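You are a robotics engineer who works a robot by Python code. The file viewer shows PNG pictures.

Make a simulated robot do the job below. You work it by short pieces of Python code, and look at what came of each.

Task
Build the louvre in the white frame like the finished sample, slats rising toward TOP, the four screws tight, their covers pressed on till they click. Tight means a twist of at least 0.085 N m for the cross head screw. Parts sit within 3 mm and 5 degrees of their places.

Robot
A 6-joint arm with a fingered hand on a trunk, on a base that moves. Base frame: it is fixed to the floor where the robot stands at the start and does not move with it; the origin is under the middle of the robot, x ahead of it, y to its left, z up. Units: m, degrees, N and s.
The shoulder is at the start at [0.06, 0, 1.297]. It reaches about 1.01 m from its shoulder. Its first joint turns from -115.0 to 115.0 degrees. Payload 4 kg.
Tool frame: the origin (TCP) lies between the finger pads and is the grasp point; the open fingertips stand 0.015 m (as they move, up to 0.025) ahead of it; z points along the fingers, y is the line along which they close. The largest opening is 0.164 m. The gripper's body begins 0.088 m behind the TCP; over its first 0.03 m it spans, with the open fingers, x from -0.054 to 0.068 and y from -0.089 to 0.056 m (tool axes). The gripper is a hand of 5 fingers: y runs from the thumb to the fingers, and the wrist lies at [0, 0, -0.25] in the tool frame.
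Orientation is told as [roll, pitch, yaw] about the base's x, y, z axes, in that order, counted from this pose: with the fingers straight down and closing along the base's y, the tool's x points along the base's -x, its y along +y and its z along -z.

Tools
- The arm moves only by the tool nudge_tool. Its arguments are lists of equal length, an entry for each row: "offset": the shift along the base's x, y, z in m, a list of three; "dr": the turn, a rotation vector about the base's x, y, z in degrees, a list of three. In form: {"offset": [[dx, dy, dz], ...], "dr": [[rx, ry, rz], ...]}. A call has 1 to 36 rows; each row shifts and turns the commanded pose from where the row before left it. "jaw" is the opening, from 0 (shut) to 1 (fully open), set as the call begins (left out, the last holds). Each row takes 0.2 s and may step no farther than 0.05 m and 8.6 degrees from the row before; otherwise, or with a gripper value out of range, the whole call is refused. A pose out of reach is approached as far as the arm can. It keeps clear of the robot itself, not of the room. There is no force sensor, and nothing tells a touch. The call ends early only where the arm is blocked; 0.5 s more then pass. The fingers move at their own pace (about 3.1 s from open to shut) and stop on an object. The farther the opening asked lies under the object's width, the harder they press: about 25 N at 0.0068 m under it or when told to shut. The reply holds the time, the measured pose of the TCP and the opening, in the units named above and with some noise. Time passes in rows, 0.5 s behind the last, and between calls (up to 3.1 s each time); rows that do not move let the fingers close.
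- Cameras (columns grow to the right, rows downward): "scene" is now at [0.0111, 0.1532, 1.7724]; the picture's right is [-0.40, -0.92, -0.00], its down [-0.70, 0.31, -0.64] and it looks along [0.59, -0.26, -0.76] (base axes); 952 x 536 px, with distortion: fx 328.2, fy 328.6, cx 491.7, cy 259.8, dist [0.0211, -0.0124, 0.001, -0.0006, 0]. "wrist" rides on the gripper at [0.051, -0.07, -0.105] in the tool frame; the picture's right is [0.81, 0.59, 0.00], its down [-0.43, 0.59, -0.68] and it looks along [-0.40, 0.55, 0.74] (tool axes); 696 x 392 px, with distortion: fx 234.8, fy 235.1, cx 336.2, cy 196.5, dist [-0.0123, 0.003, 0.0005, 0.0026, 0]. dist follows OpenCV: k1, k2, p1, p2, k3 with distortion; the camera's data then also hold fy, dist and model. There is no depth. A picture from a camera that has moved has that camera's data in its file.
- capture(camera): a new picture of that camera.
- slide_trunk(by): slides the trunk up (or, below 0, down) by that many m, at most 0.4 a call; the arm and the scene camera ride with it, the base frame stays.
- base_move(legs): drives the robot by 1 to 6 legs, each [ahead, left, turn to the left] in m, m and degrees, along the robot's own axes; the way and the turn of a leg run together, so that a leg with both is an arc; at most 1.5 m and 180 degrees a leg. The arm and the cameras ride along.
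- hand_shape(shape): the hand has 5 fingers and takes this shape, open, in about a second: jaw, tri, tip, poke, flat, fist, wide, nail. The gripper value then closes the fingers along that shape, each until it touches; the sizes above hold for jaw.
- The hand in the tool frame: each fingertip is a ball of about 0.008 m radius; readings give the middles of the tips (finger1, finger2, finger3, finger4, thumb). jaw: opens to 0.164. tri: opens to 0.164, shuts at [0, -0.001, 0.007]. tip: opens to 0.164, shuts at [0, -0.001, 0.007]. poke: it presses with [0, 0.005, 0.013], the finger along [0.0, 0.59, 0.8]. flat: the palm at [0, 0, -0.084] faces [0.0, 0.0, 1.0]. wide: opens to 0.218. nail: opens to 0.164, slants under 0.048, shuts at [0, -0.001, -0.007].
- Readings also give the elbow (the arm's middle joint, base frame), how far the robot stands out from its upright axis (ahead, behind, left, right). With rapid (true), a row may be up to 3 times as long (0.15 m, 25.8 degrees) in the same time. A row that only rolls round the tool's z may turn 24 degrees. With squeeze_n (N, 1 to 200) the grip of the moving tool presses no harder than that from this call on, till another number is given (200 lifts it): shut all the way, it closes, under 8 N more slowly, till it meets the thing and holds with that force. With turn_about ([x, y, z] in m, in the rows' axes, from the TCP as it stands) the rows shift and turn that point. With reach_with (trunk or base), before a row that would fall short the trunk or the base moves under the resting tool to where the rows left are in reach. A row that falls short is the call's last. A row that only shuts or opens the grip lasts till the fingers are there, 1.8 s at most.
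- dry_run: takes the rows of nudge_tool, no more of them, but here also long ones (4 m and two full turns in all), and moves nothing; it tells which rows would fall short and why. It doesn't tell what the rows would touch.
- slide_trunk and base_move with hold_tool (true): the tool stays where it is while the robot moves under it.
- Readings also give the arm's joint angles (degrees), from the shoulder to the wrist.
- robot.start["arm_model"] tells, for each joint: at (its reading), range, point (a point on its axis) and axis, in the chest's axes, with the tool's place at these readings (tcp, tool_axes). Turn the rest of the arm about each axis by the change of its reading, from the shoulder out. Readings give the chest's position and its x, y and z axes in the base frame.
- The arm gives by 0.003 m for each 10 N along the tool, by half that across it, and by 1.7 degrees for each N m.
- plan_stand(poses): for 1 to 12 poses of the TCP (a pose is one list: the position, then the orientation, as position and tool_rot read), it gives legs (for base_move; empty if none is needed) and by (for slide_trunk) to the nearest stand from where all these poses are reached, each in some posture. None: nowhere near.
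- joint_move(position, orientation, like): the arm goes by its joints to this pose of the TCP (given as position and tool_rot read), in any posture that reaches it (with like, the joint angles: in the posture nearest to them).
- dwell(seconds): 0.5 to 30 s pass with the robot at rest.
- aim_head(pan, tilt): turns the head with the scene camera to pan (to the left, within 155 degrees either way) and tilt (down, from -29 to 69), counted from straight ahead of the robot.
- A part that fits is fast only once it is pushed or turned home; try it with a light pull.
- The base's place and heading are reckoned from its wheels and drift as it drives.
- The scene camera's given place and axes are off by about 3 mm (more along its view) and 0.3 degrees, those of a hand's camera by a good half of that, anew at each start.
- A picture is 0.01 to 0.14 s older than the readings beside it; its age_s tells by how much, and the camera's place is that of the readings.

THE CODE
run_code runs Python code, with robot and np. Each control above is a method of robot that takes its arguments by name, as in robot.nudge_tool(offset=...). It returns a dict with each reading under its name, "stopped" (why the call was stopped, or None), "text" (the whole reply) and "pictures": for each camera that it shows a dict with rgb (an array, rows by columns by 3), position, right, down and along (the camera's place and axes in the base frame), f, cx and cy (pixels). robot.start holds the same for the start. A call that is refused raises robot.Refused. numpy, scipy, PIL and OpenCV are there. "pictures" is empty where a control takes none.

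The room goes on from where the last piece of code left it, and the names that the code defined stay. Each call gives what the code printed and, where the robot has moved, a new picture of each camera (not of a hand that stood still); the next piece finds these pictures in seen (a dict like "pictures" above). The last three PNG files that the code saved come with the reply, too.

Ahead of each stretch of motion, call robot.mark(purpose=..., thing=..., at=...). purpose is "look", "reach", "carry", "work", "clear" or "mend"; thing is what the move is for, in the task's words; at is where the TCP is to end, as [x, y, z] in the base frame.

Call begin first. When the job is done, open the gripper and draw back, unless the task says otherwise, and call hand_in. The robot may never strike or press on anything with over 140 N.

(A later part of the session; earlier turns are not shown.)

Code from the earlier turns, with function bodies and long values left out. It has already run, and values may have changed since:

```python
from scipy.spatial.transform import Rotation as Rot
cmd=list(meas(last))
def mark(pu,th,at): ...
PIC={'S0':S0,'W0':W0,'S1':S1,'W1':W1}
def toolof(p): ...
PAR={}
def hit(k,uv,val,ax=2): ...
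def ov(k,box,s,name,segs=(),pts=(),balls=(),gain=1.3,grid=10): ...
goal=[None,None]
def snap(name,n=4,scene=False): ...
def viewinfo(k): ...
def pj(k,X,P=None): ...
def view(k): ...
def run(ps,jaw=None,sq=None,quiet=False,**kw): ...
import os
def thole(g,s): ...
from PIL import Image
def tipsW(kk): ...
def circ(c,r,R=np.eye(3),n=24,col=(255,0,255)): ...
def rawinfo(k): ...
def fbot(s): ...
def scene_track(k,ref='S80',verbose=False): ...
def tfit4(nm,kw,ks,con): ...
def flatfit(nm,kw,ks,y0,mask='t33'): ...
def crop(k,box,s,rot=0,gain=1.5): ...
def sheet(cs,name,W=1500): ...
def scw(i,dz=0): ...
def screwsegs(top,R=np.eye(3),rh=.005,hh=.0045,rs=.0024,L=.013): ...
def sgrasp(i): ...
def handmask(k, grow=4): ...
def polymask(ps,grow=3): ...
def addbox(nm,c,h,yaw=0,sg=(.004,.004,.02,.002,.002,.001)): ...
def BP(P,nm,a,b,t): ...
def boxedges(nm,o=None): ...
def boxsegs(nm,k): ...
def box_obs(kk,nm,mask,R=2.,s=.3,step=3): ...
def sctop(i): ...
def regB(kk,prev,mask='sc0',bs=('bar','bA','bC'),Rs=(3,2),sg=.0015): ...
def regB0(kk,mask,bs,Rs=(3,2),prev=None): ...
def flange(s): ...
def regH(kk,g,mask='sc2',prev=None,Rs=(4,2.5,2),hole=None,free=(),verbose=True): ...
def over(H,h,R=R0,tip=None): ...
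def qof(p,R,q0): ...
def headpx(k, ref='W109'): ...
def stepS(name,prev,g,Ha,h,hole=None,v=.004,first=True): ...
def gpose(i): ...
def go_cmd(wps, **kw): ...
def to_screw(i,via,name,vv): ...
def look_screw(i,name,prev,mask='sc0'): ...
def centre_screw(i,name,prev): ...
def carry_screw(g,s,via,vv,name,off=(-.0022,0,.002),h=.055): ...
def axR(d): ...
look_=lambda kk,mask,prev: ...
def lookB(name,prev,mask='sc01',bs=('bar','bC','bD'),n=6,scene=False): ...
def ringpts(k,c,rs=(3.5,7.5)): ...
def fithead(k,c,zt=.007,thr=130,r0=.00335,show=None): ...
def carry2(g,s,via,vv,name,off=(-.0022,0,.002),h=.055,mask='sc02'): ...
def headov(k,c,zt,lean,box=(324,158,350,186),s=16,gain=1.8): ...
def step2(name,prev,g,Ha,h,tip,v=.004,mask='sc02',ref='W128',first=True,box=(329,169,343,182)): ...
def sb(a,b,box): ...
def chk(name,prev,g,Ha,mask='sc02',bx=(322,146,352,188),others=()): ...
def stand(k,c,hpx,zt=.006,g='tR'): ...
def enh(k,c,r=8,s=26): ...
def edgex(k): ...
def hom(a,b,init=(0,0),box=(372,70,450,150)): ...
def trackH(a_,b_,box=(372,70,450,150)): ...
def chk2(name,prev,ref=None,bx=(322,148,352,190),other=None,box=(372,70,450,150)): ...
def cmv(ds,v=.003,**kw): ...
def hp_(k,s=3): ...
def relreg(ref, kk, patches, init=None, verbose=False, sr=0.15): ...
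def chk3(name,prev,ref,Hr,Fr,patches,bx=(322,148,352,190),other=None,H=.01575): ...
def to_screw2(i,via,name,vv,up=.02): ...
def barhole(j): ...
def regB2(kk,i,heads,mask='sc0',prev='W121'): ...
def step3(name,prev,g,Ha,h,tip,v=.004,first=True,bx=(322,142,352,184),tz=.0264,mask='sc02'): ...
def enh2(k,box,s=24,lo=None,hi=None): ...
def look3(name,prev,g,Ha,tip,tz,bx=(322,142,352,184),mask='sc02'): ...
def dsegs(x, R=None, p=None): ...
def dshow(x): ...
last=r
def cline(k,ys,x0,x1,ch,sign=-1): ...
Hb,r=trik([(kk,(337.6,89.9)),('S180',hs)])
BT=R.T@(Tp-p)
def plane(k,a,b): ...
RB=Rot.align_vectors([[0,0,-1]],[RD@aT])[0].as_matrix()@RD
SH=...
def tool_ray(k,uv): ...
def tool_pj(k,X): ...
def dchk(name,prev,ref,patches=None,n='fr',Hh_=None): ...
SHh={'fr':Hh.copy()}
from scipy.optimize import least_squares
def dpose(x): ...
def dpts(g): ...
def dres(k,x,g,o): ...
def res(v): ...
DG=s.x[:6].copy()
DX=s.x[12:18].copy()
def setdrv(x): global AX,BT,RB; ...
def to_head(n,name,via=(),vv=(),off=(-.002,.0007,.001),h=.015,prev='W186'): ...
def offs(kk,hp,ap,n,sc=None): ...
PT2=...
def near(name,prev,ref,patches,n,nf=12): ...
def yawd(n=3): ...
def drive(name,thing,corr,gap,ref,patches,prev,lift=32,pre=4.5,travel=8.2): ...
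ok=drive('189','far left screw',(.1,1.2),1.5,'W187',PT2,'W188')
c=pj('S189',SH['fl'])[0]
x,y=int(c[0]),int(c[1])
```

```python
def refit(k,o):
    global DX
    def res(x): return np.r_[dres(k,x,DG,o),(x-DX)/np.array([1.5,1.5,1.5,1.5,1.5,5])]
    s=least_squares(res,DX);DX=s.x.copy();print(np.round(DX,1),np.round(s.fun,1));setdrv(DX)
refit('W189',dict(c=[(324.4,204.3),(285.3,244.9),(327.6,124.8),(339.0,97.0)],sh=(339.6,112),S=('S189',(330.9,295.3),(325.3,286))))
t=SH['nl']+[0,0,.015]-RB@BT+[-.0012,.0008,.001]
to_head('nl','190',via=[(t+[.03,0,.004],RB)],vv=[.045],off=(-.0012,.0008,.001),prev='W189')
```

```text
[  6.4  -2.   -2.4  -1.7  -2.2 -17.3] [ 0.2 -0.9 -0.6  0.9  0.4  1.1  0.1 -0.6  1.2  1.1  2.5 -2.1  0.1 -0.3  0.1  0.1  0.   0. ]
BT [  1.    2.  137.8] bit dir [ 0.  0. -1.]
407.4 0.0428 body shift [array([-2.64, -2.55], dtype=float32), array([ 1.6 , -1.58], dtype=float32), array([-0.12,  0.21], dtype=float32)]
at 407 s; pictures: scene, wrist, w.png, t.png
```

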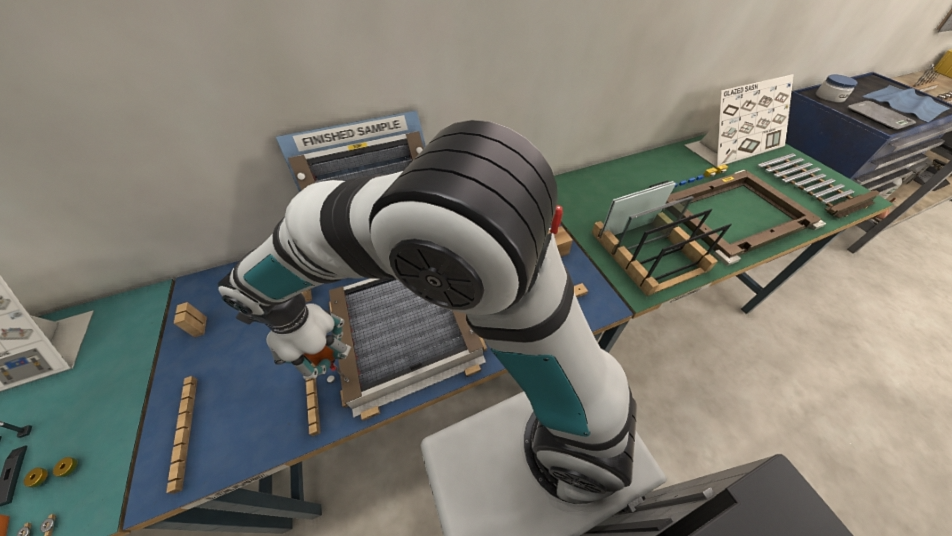

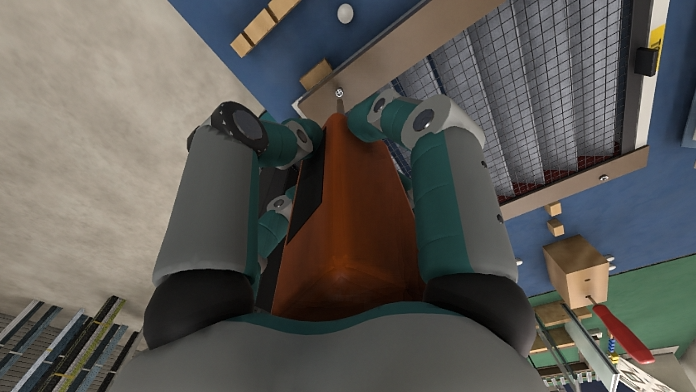

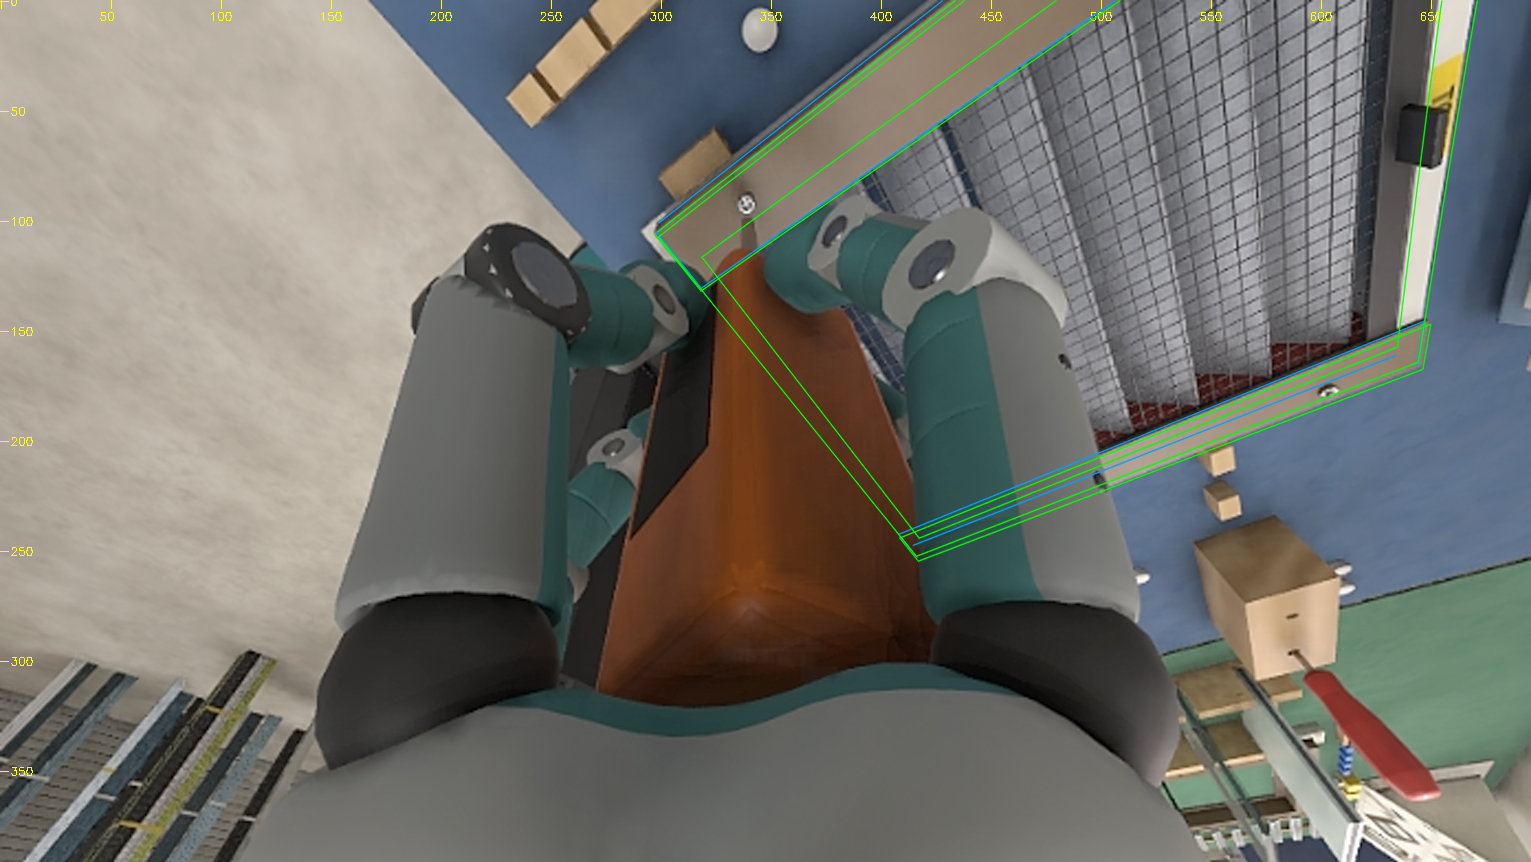

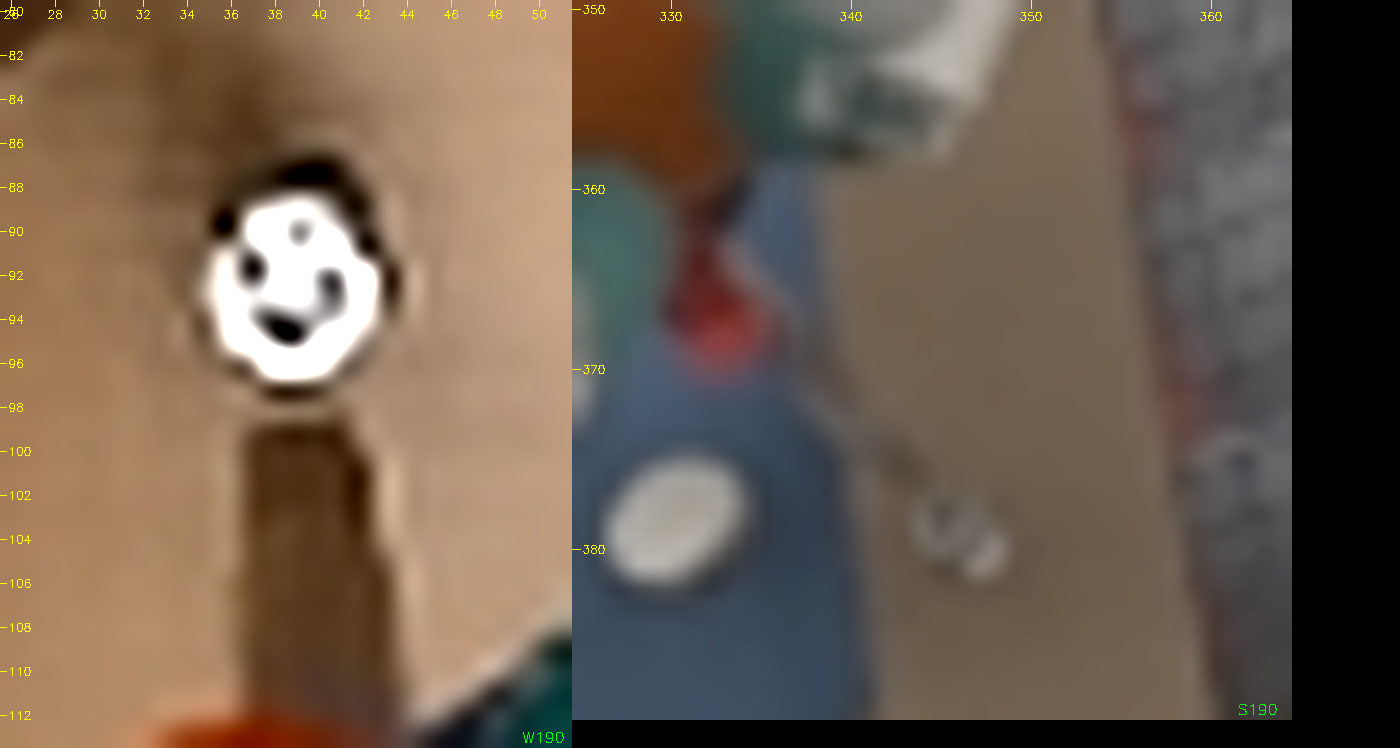

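```python
scene_track('S190')
p,R=regH('W190','tL',mask='dr');print(p,rawinfo('W190')[0],cmd[0])
sheet([enh2('W190',(x-7,y-7,x+7,y+7),16) for x,y in [(322,202),(286,244),(326,126)]]+[enh2('W190',(332,92,346,116),12),enh2('S190',(328,360,352,386),16)],'a.png',1300)
offs('W190',(338.8,92.4),(339.0,98.4),'nl','S190');print(last['fingertips'])
```

```text
S190 8 patches, rms 0.038
vW190 [ 3.3 -1.6 -0.6  1.3  0.1 -1.3] +- [1.  1.  0.8 2.1 1.6 1.9]

[('ttLin', 14), ('ttLout', 14), ('@eo1', 14), ('@ei1', 14)]
[-0.1371  0.1582  1.0626] [-0.1408  0.1587  1.0632] [-0.1374  0.1591  1.0639]
hand [-0.1371  0.1582  1.0626] head [-0.1303  0.1607  0.9103] tip [-0.1313  0.1594  0.925 ] model tip [-0.1304  0.1607  0.925 ] move mm [  1.01   1.3  -14.67] bit dir [0.19 0.2 ]
scene px head [[345.4666 378.3902]] tip [[343.9951 376.2606]]
[[0.0292, -0.016, 0.007], [0.0194, 0.0213, 0.0034], [-0.0082, 0.0266, 0.0026], [-0.019, 0.0023, 0.0014], [-0.0006, -0.0267, 0.0054]]
at 407 s; pictures: a.png
```

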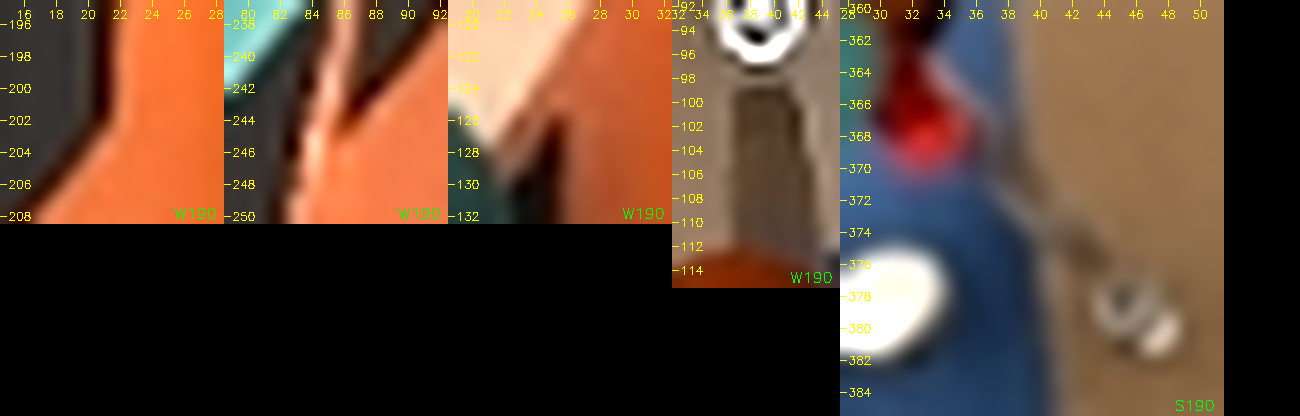

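```python
RBold=RB.copy()
refit('W190',dict(c=[(321.6,202.0),(285.9,245.2),(325.6,124.8),(338.9,98.4)],sh=(340.2,112)))
H,d=offs('W190',(338.8,92.4),(338.9,98.4),'nl','S190');SHh['nl']=H
PT3=[(345,16,12,.856),(245,42,14,.86),(280,15,12,.86),(315,72,14,.87),(298,105,9,.89),(647,62,16,.905),(603,177,12,.90),(555,218,14,.86),(440,50,14,.897),(540,100,20,.895),(590,275,18,.918)]
mark('reach','near left screw',cmd[0]+[.0008,.0012,-.013])
cmv([(.8,1.2,-13)],v=.007,hold=1)
near('191','W190','W190',PT3,'nl')
```

```text
[  6.9  -2.3  -2.3  -2.2  -2.7 -20.4] [-0.1 -0.8 -0.2  0.5  0.6  1.1  0.4 -0.9 -0.6  0.3 -0.2  0.1 -0.4 -0.3 -0.6]
BT [  0.3   3.1 137.8] bit dir [ 0. -0. -1.]
hand [-0.1371  0.1582  1.0626] head [-0.1303  0.1607  0.9103] tip [-0.1314  0.1594  0.9249] model tip [-0.1311  0.1596  0.9249] move mm [  1.11   1.27 -14.56] bit dir [-0.31 -0.37]
scene px head [[345.4666 378.3902]] tip [[344.0027 376.3226]]
W191 t 408.2 w 0.0428 cmd [-0.1366  0.1603  1.0509] reg [-0.1352  0.1588  1.0492] d [  1.94   0.54 -13.4 ] reg-cmd [ 1.4 -1.6 -1.8] rot [-0.02  0.21  0.02] n 11 0.28
head px [338.1924  97.6066] model tip [-0.1297  0.1601  0.9114] head [-0.1303  0.1607  0.9103]
at 408 s; pictures: scene, wrist, t.png
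```

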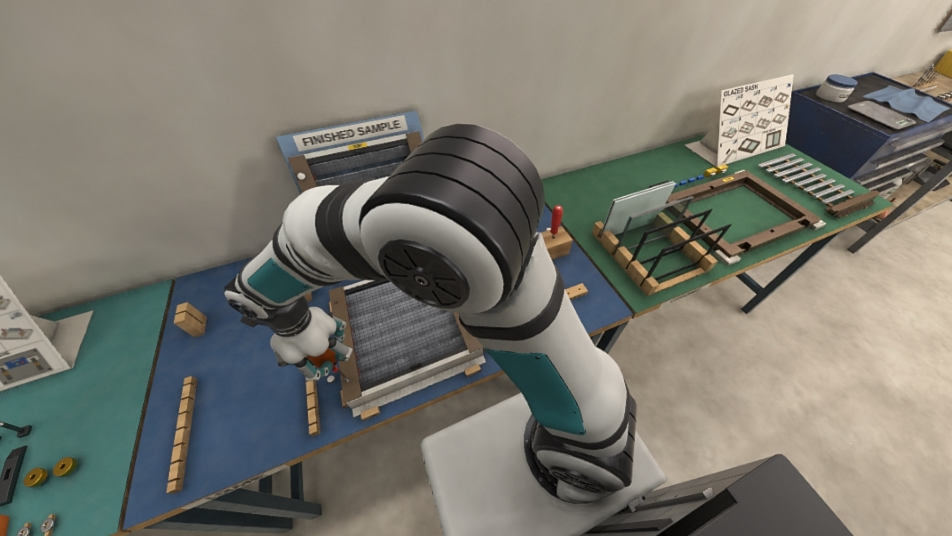

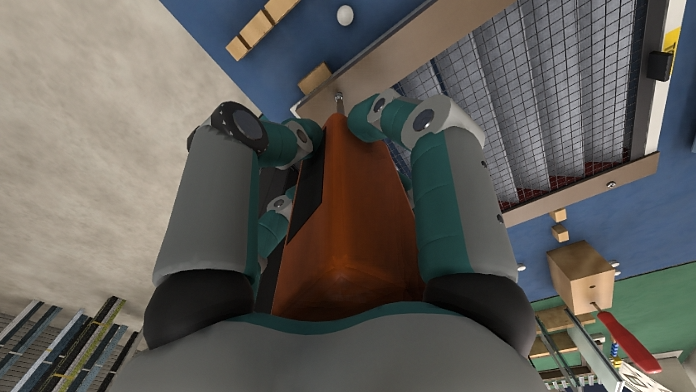

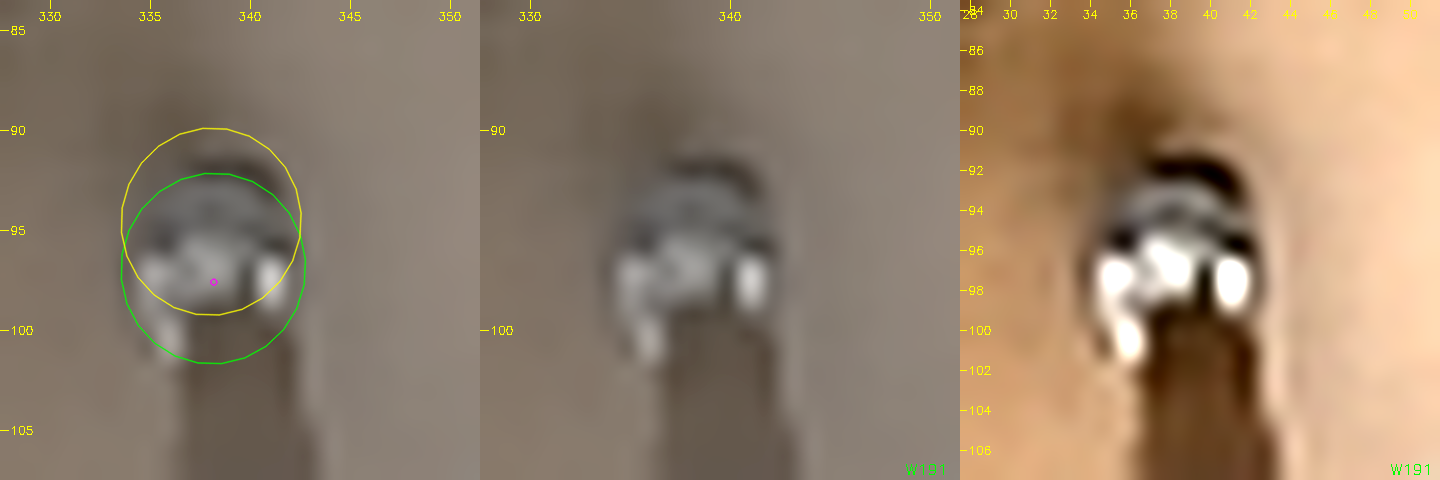

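```python
def drive(name,thing,corr,gap,ref,patches,prev,lift=32,pre=4.5,travel=8.0):
    o0,_=yawd(12);y0=o0.mean(0);print('free',np.round(y0,2))
    tot=gap+2.5+travel+pre;mark('work',thing,cmd[0]+[0,0,-tot*1e-3])
    c=cmd[0].copy();ps=[];zs=[min(1.,gap/2),gap+2.,gap+5.,gap+7.]
    zs+=list(np.linspace(zs[-1],tot,14)[1:])+[tot]*6
    for z in zs: ps.append((c+np.r_[corr,-z]*1e-3,cmd[1].copy()))
    goal[0]=goal[0]+(ps[-1][0]-c);run(ps,quiet=True);print('t',last['clock'],'w',last['gripper_width'])
    ok=False;ims=[]
    for it in range(4):
        o=[]
        for j in range(4):
            a,w=yawd(1);o.append(a[0]);ims.append(dict(w,reading=last,cmd=(cmd[0].copy(),cmd[1].copy())))
        o=np.array(o);print(np.round(o-y0,2).tolist())
        if (o[:,5].mean()-y0[5])>.19: ok=True;break
    if ok:
        mark('clear',thing,cmd[0]+[0,0,lift*1e-3]);cmv([(0,0,lift)],v=.04);print('lifted',last['clock'],last['gripper_width'],last['fingertips'])
    else: print('NO STALL SEEN')
    for j,w in enumerate(ims[-4:]):
        k='W'+name+'s%d'%j;PIC[k]=w;p,R,m,rms=relreg(ref,k,patches,init=prev)
        print('stall pose',p,'dz',round((p-viewinfo(prev)[0])[2]*1e3,1),'rot',np.round(Rot.from_matrix(R@viewinfo(prev)[1].T).as_rotvec(degrees=True),2),m,rms)
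    return ok
ok=drive('192','near left screw',(-.6,.9),1.1,'W190',PT3,'W191')
if ok:
    near('192','W191','W190',PT3,'nl',16)
    sheet([enh2('W192',(x-7,y-7,x+7,y+7),16) for x,y in [(322,202),(286,244),(326,126)]]+[enh2('W192',(332,92,346,116),12)],'a.png',1000)
```

```text
free [-2.05 -2.18 -1.74  0.14 -0.02  0.45]
t 413.0 w 0.0433
[[0.79, 2.37, 4.76, -0.04, -0.1, 0.4], [0.04, 1.41, 5.04, 0.01, -0.19, 0.02], [-0.53, 1.65, 4.85, -0.01, -0.21, 0.41], [-0.53, 1.65, 4.85, -0.01, -0.21, 0.41]]
lifted 414.7 0.0429 [[0.0294, -0.0146, 0.0066], [0.0166, 0.0213, 0.0035], [-0.0091, 0.0266, 0.0032], [-0.0187, 0.0009, 0.0034], [-0.0006, -0.0267, 0.0054]]
stall pose [-0.136   0.1598  1.0378] dz -11.3 rot [-0.07 -0.12  0.33] 10 0.29
stall pose [-0.1361  0.1598  1.0377] dz -11.4 rot [-0.06 -0.14  0.12] 10 0.27
stall pose [-0.1361  0.1598  1.0377] dz -11.5 rot [-0.03 -0.12  0.48] 10 0.26
stall pose [-0.1361  0.1598  1.0377] dz -11.5 rot [-0.04 -0.12  0.48] 10 0.25
W192 t 414.7 w 0.0429 cmd [-0.1372  0.1612  1.0668] reg [-0.136   0.1598  1.0664] d [-0.88  1.03 17.18] reg-cmd [ 1.1 -1.4 -0.5] rot [-0.4   0.21  0.03] n 11 0.31
head px [338.6397  92.0155] model tip [-0.1306  0.1602  0.9286] head [-0.1303  0.1607  0.9103]
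at 415 s; pictures: scene, wrist, t.png, a.png
```

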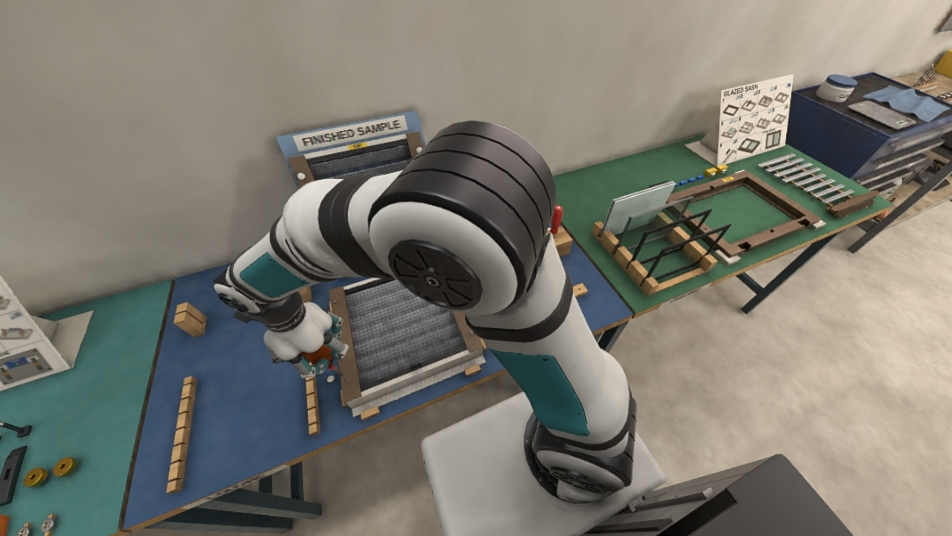

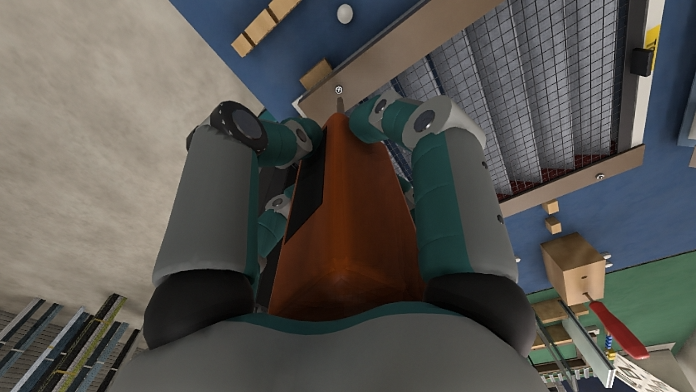

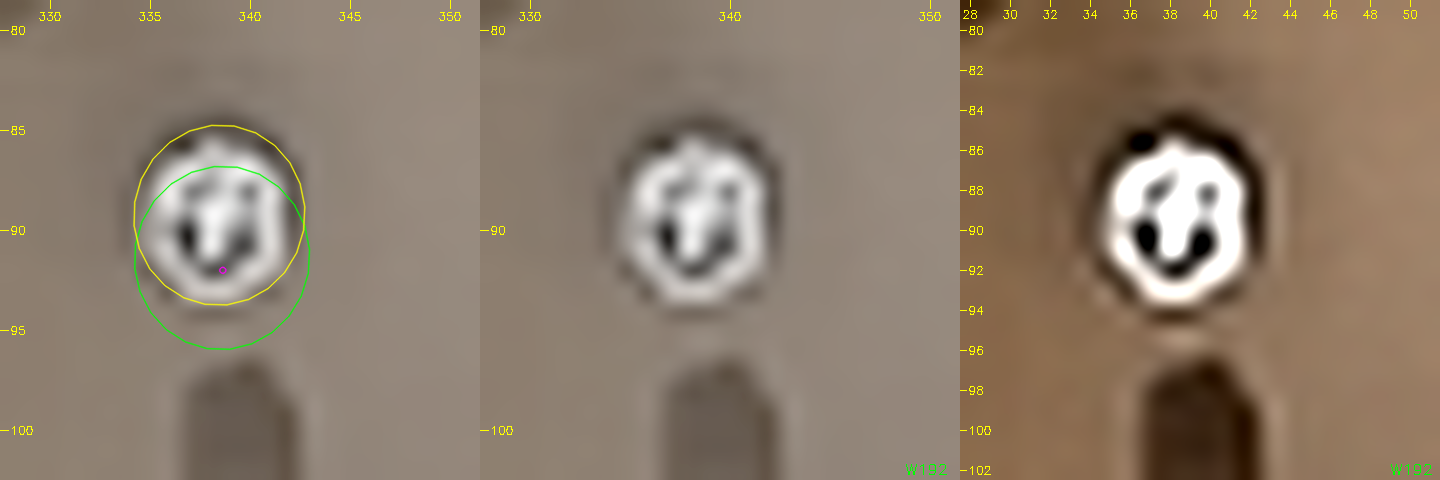

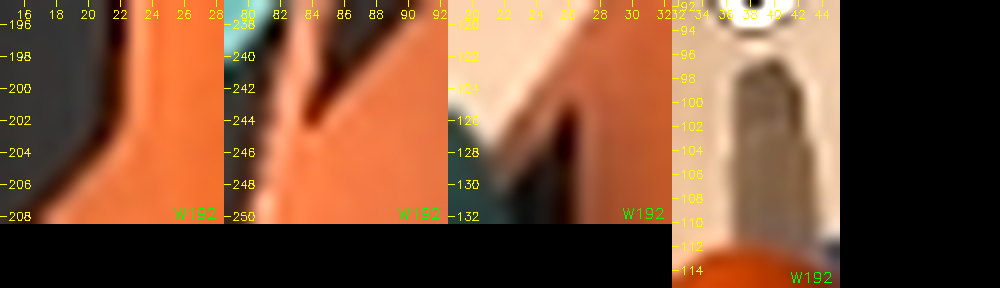

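```python
refit('W192',dict(c=[(322.4,202.7),(283.5,245.0),(326.5,124.3),(339.3,96.8)],sh=(340.2,112)))
t=SH['nr']+[0,0,.015]-RB@BT+[-.0008,.0012,.001]
to_head('nr','193',via=[(t+[0,.03,.004],RB)],vv=[.045],off=(-.0008,.0012,.001),prev='W192')
scene_track('S193');p,R=regH('W193','tR',mask='dr');print(p,rawinfo('W193')[0],cmd[0])
sheet([enh2('W193',(x-7,y-7,x+7,y+7),16) for x,y in [(322,202),(286,244),(326,126)]]+[enh2('W193',(332,92,346,116),12)],'a.png',1000)
```

```text
[  6.7  -2.9  -3.   -2.   -2.2 -18.1] [-0.4 -0.2  0.2  0.1  0.8  0.2 -0.  -0.1 -0.3 -0.1 -0.4 -0.4  0.2  0.3  0.5]
BT [  1.4   2.  137.2] bit dir [-0. -0. -1.]
417.0 0.0429 body shift [array([-1.69, -0.93], dtype=float32), None, array([-0.4 , -0.21], dtype=float32)]
S193 7 patches, rms 0.059
vW193 [ 2.2 -1.5 -0.7  0.8  1.3  0.1] +- [0.7 0.7 1.1 2.3 2.3 1.8]

[('ttRin', 14), ('ttRout', 14), ('@eo-1', 14), ('@ei-1', 14)]
[-0.1406 -0.159   1.0637] [-0.1435 -0.159   1.0642] [-0.1399 -0.1578  1.0641]
at 417 s; pictures: scene, wrist, w.png, t.png, a.png
```

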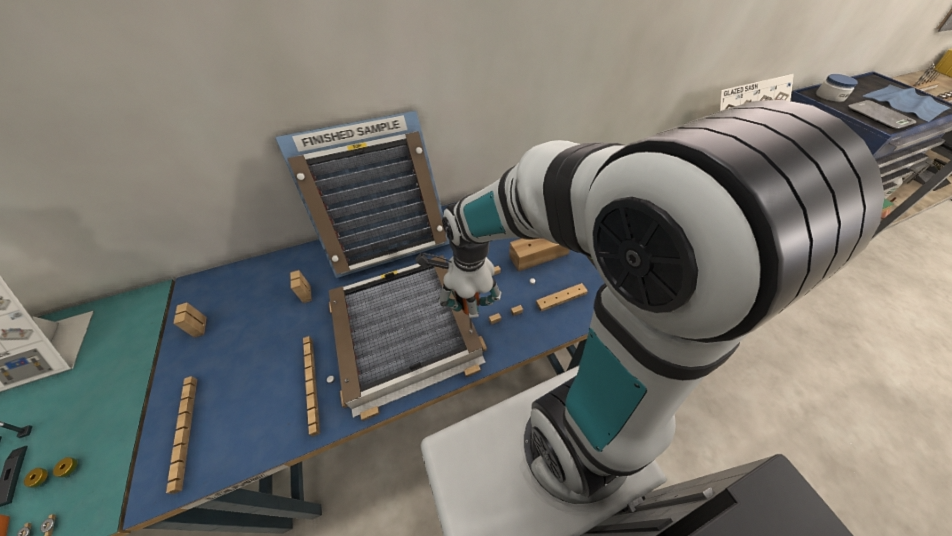

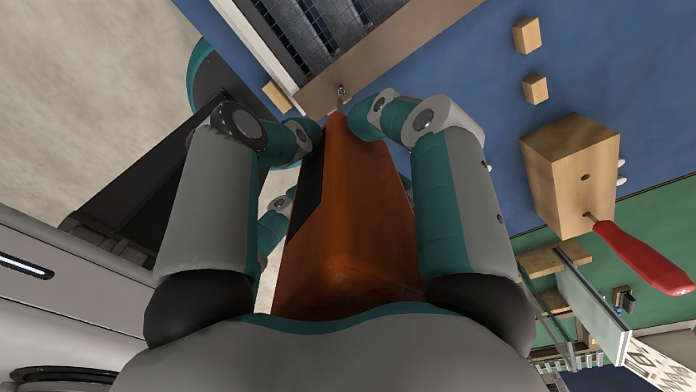

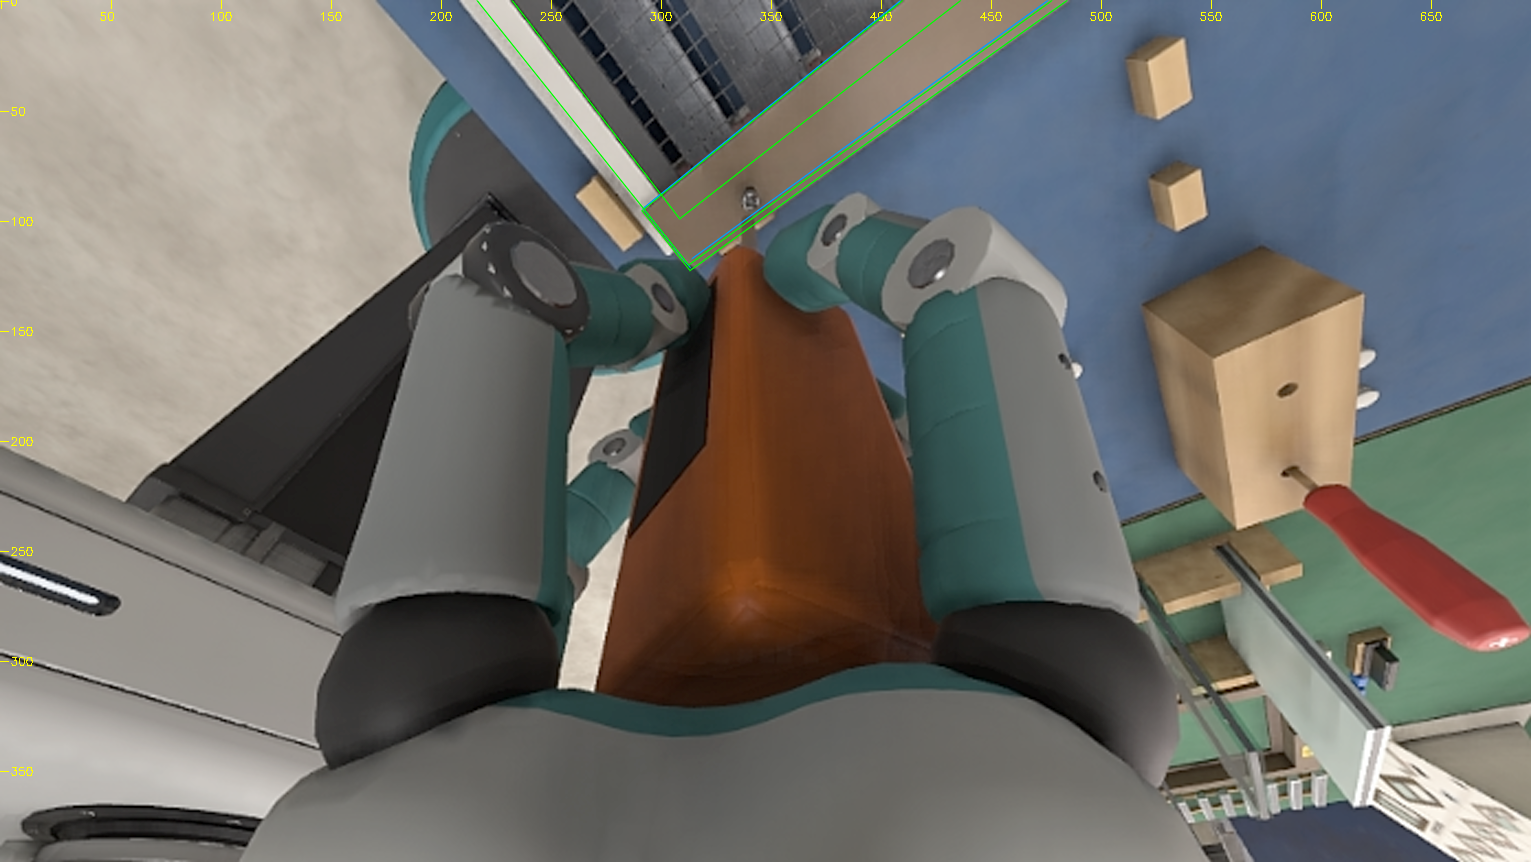

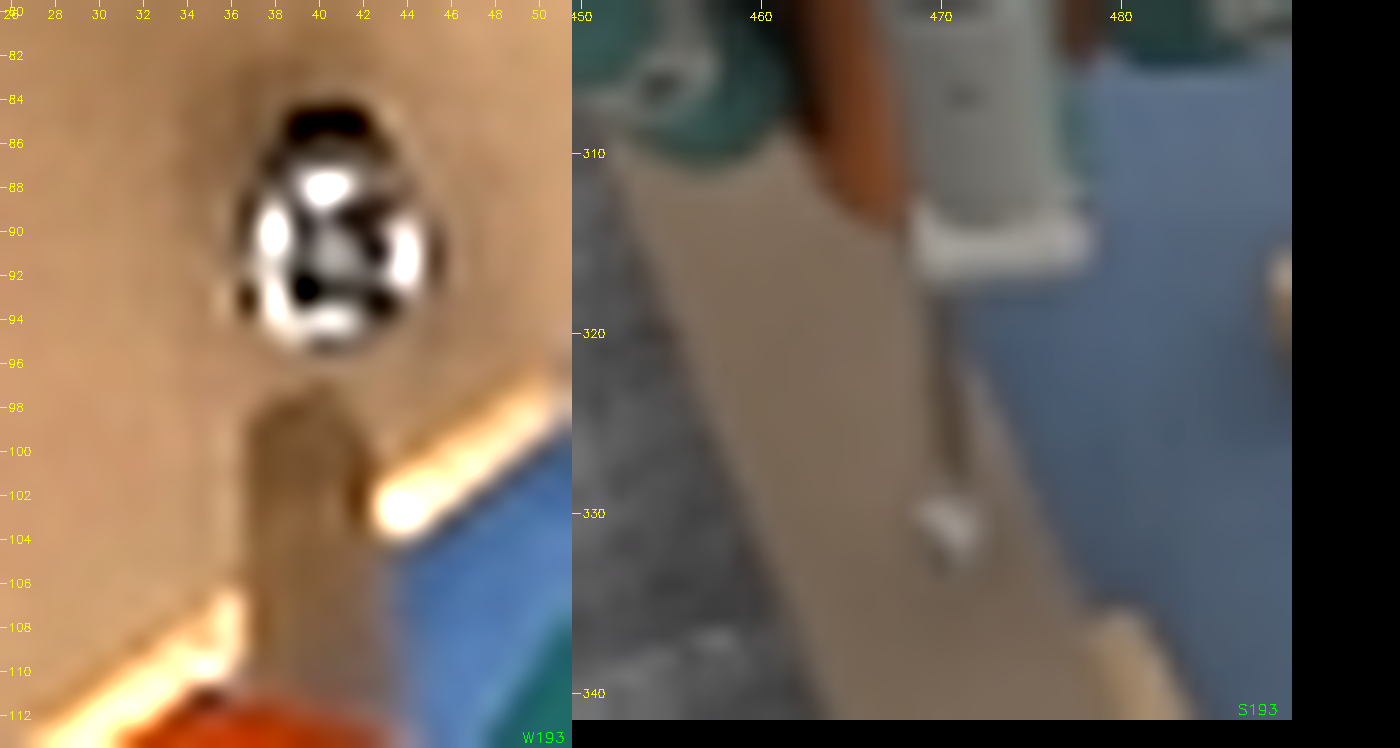

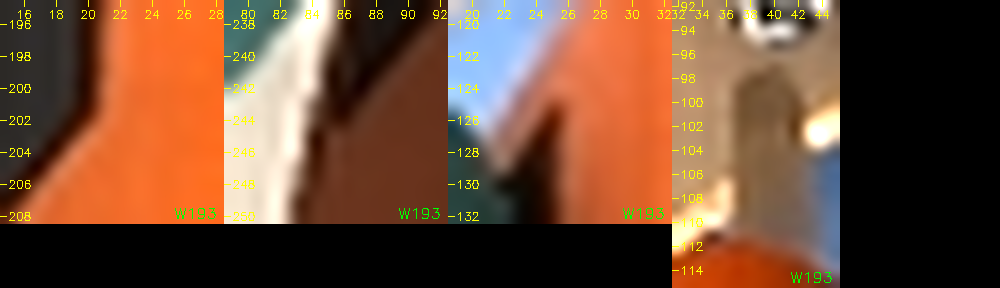

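```python
refit('W193',dict(c=[(320.6,201.6),(285.3,245.2),(325.5,124.0),(339.2,97.4)],sh=(340.0,110)))
H,d=offs('W193',(340.7,91.0),(339.2,97.5),'nr','S193');SHh['nr']=H
print('hole',thole('tR',-1)(PAR))
PT4=[(528,35,18,.87),(535,88,18,.87),(277,97,14,.87),(298,95,10,.897),(330,48,16,.895),(290,35,18,.895),(585,177,14,.918),(552,160,14,.918),(370,25,14,.897),(618,134,12,.918)]
dd=d*1e3+[-.6,.2,0]
mark('reach','near right screw',cmd[0]+np.r_[dd[:2],-13.5]*1e-3)
cmv([(dd[0],dd[1],-13.5)],v=.007,hold=1)
near('194','W193','W193',PT4,'nr')
```

```text
[  7.2  -2.9  -2.6  -2.2  -2.5 -20.7] [ 0.3 -0.7 -0.4  0.4 -0.   1.  -0.  -0.7  0.1  0.3 -0.   0.2 -0.1 -0.2 -0.5]
BT [  1.    2.4 137.5] bit dir [-0. -0. -1.]
hand [-0.1406 -0.159   1.0637] head [-0.132  -0.1565  0.911 ] tip [-0.1347 -0.157   0.9263] model tip [-0.1345 -0.1567  0.9263] move mm [  2.63   0.53 -15.31] bit dir [-0.37 -0.21]
scene px head [[470.5211 330.5022]] tip [[470.7983 328.4474]]
hole [-0.1322 -0.1557  0.899 ]
W194 t 417.8 w 0.043 cmd [-0.1379 -0.1571  1.0506] reg [-0.1377 -0.1588  1.0502] d [  2.92   0.27 -13.55] reg-cmd [ 0.2 -1.7 -0.4] rot [-0.1   0.12  0.01] n 10 0.12
head px [338.8795  96.5504] model tip [-0.1318 -0.1567  0.9127] head [-0.132  -0.1565  0.911 ]
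at 418 s; pictures: scene, wrist, t.png
```

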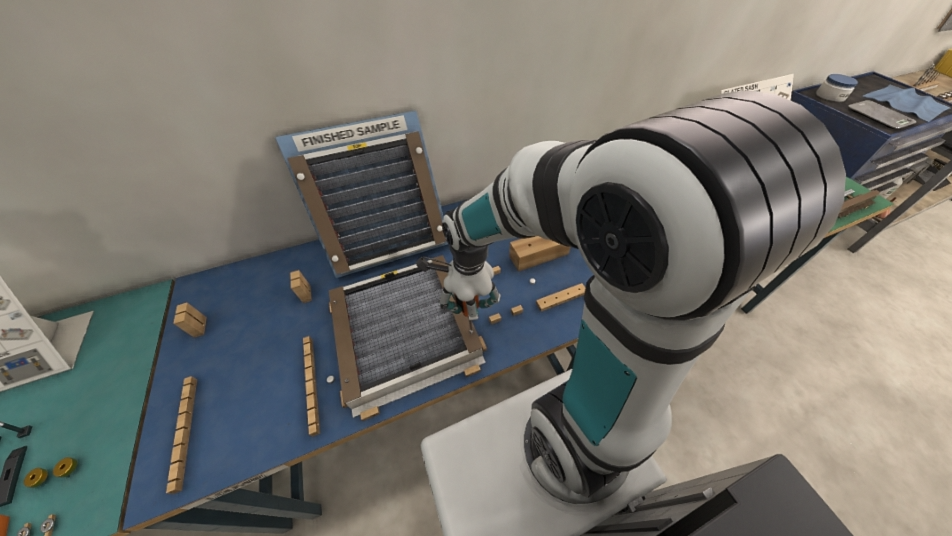

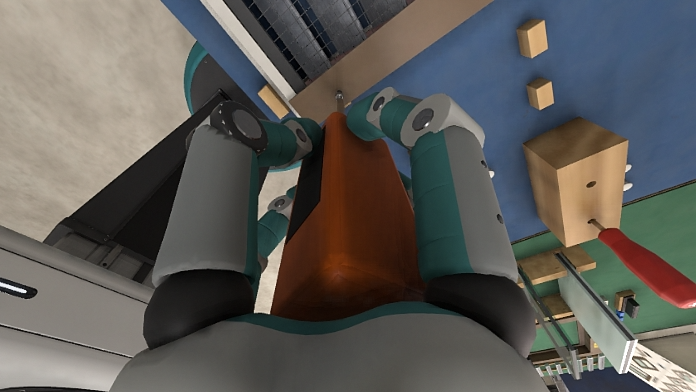

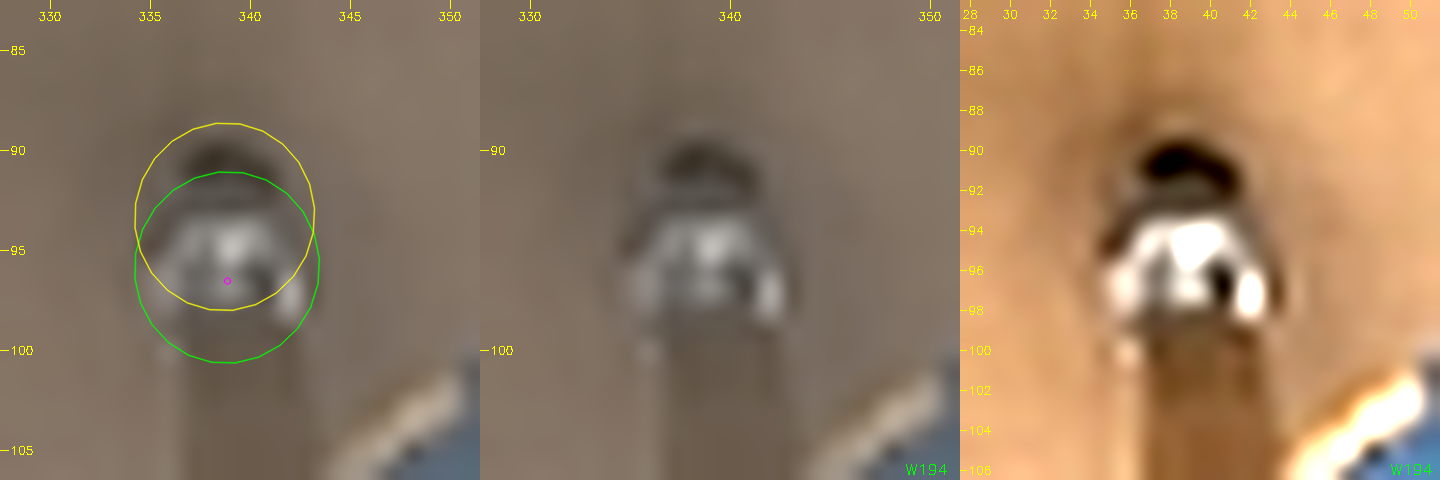

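```python
ok=drive('195','near right screw',(-.2,.7),1.7,'W193',PT4,'W194',lift=38,travel=8.3)
if ok:
    near('195','W194','W193',PT4,'nr',16)
    sheet([enh2('W195',(x-7,y-7,x+7,y+7),16) for x,y in [(322,202),(286,244),(326,126)]]+[enh2('W195',(332,92,346,116),12)],'a.png',1000)
```

```text
free [-2.24 -0.82  0.1  -0.28  0.17  0.38]
t 422.8 w 0.0432
[[0.57, -0.51, 4.85, 0.16, -0.44, 0.39], [-0.12, -0.98, 5.31, 0.21, -0.42, 0.39], [-0.23, -0.95, 5.38, 0.23, -0.43, 0.28], [0.05, -0.83, 5.88, 0.28, -0.36, 0.29]]
lifted 425.1 0.0427 [[0.0276, -0.0159, 0.0062], [0.0159, 0.0208, 0.0042], [-0.0091, 0.0249, 0.0043], [-0.0194, 0.0019, 0.0027], [-0.0006, -0.0276, 0.006]]
stall pose [-0.1371 -0.1584  1.0389] dz -11.3 rot [ 0.24 -0.41  0.4 ] 10 0.19
stall pose [-0.1377 -0.1585  1.0382] dz -12.0 rot [ 0.25 -0.34  0.26] 10 0.23
stall pose [-0.1377 -0.1585  1.0381] dz -12.0 rot [ 0.25 -0.35  0.21] 10 0.26
stall pose [-0.1373 -0.1584  1.0391] dz -11.0 rot [ 0.29 -0.38  0.29] 10 0.25
W195 t 425.1 w 0.0427 cmd [-0.1381 -0.1564  1.0716] reg [-0.1386 -0.1581  1.071 ] d [-0.93  0.66 20.79] reg-cmd [-0.6 -1.7 -0.6] rot [-0.02 -0.15  0.04] n 10 0.07
head px [339.2121  91.0581] model tip [-0.1321 -0.1559  0.9336] head [-0.132  -0.1565  0.911 ]
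at 425 s; pictures: scene, wrist, t.png, a.png
```

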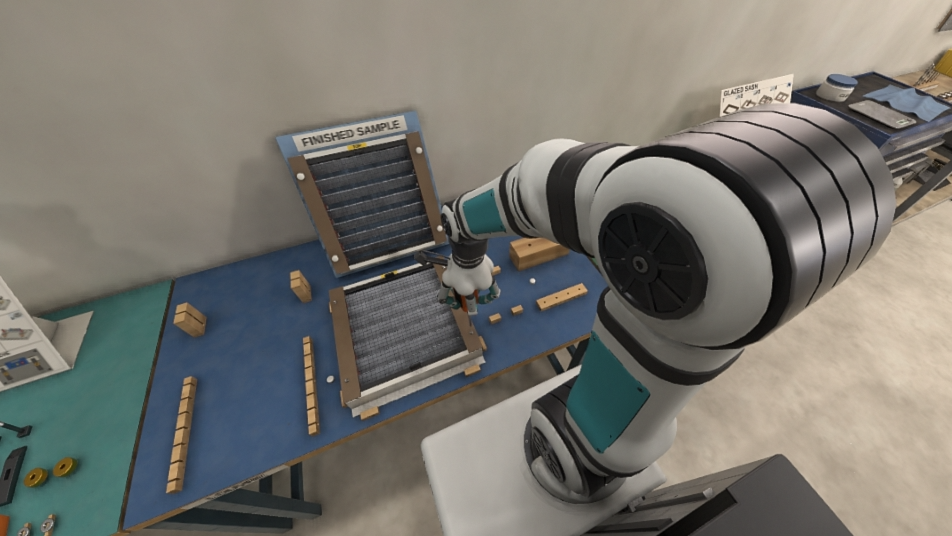

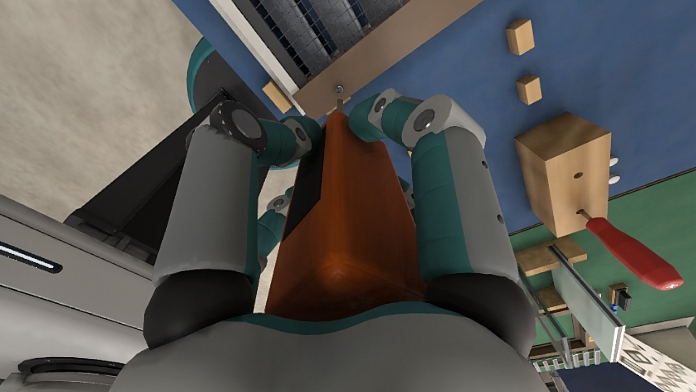

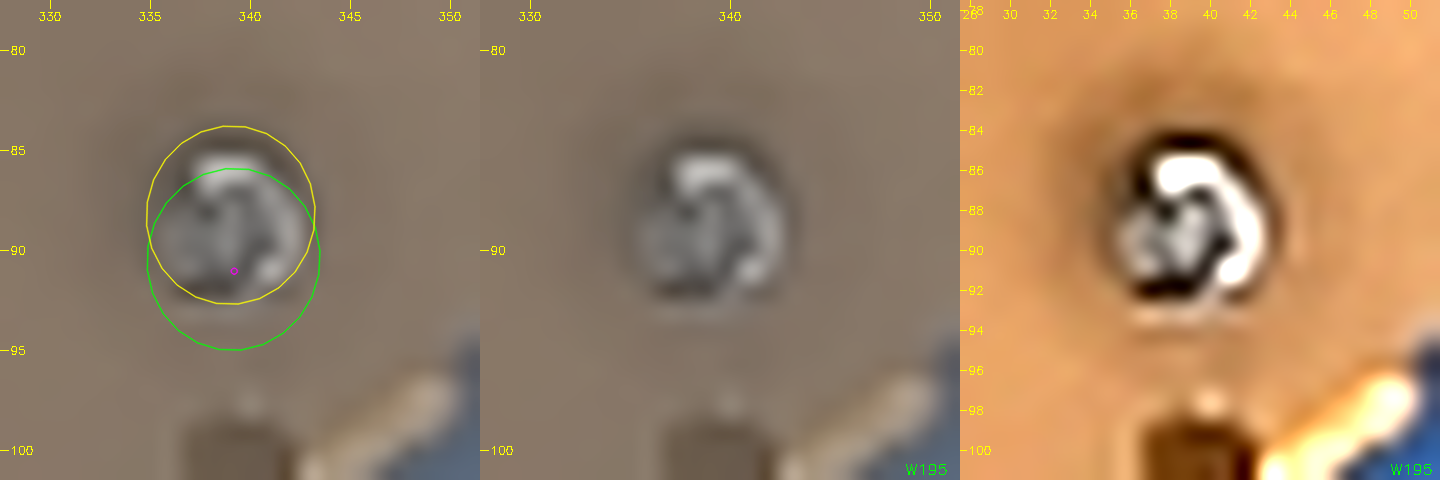

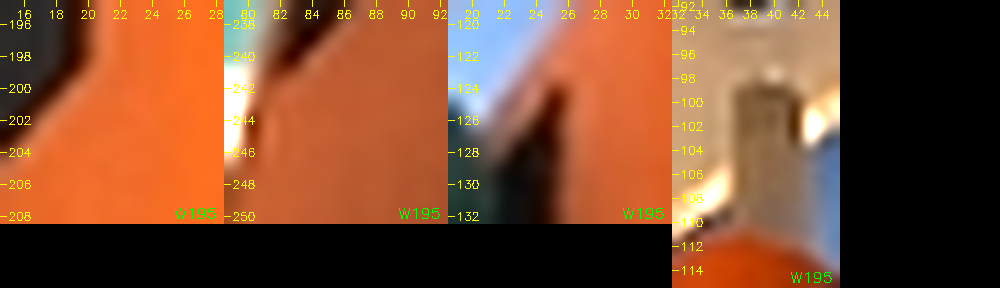

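```python
refit('W195',dict(c=[(320.3,198.8),(281.4,242.2),(325.6,123.0),(339.4,98.0)],sh=(339.7,109)))
RP=Rot.from_rotvec([0,0,np.radians(-6)]).as_matrix()@RB
t=np.r_[Hb[:2],.918+.014]-RP@BT+[-.0005,.0012,.0008];print(t,Hb)
mark('carry','driver',t-[0,0,.076])
go_cmd([(t+[-.02,.035,.006],RP),(t,RP)],v=[.045,.025],w=2.,blend=.7,hold=1)
snap('196',20,scene=True);view('W196');PAR['vW196'][:]=PAR['vW180']
p,R=viewinfo('W196');print(last['clock'],p,pj('W196',Hb),pj('W196',p+R@BT))
sheet([enh2('W196',(326,80,352,114),20)]+[enh2('W196',(x-7,y-7,x+7,y+7),14) for x,y in [(320,199),(283,243),(325,124)]]+[enh2('W180',(326,80,352,114),10)],'t.png',1400)
```

```text
[  6.6  -3.7  -2.7  -2.7  -2.5 -18. ] [-0.4 -0.4  0.1  0.3  0.9  0.4 -0.5 -0.3 -0.  -0.4 -0.5 -0.1 -0.4  0.   0.5]
BT [  0.6   2.9 137.3] bit dir [-0. -0. -1.]
[ 0.0652 -0.4375  1.07  ] [ 0.0726 -0.4358  0.9187]
428.6 [ 0.0663 -0.4403  1.0704] [[337.7185  93.4753]] [[339.2052  97.8631]]
at 429 s; pictures: scene, wrist, t.png
```

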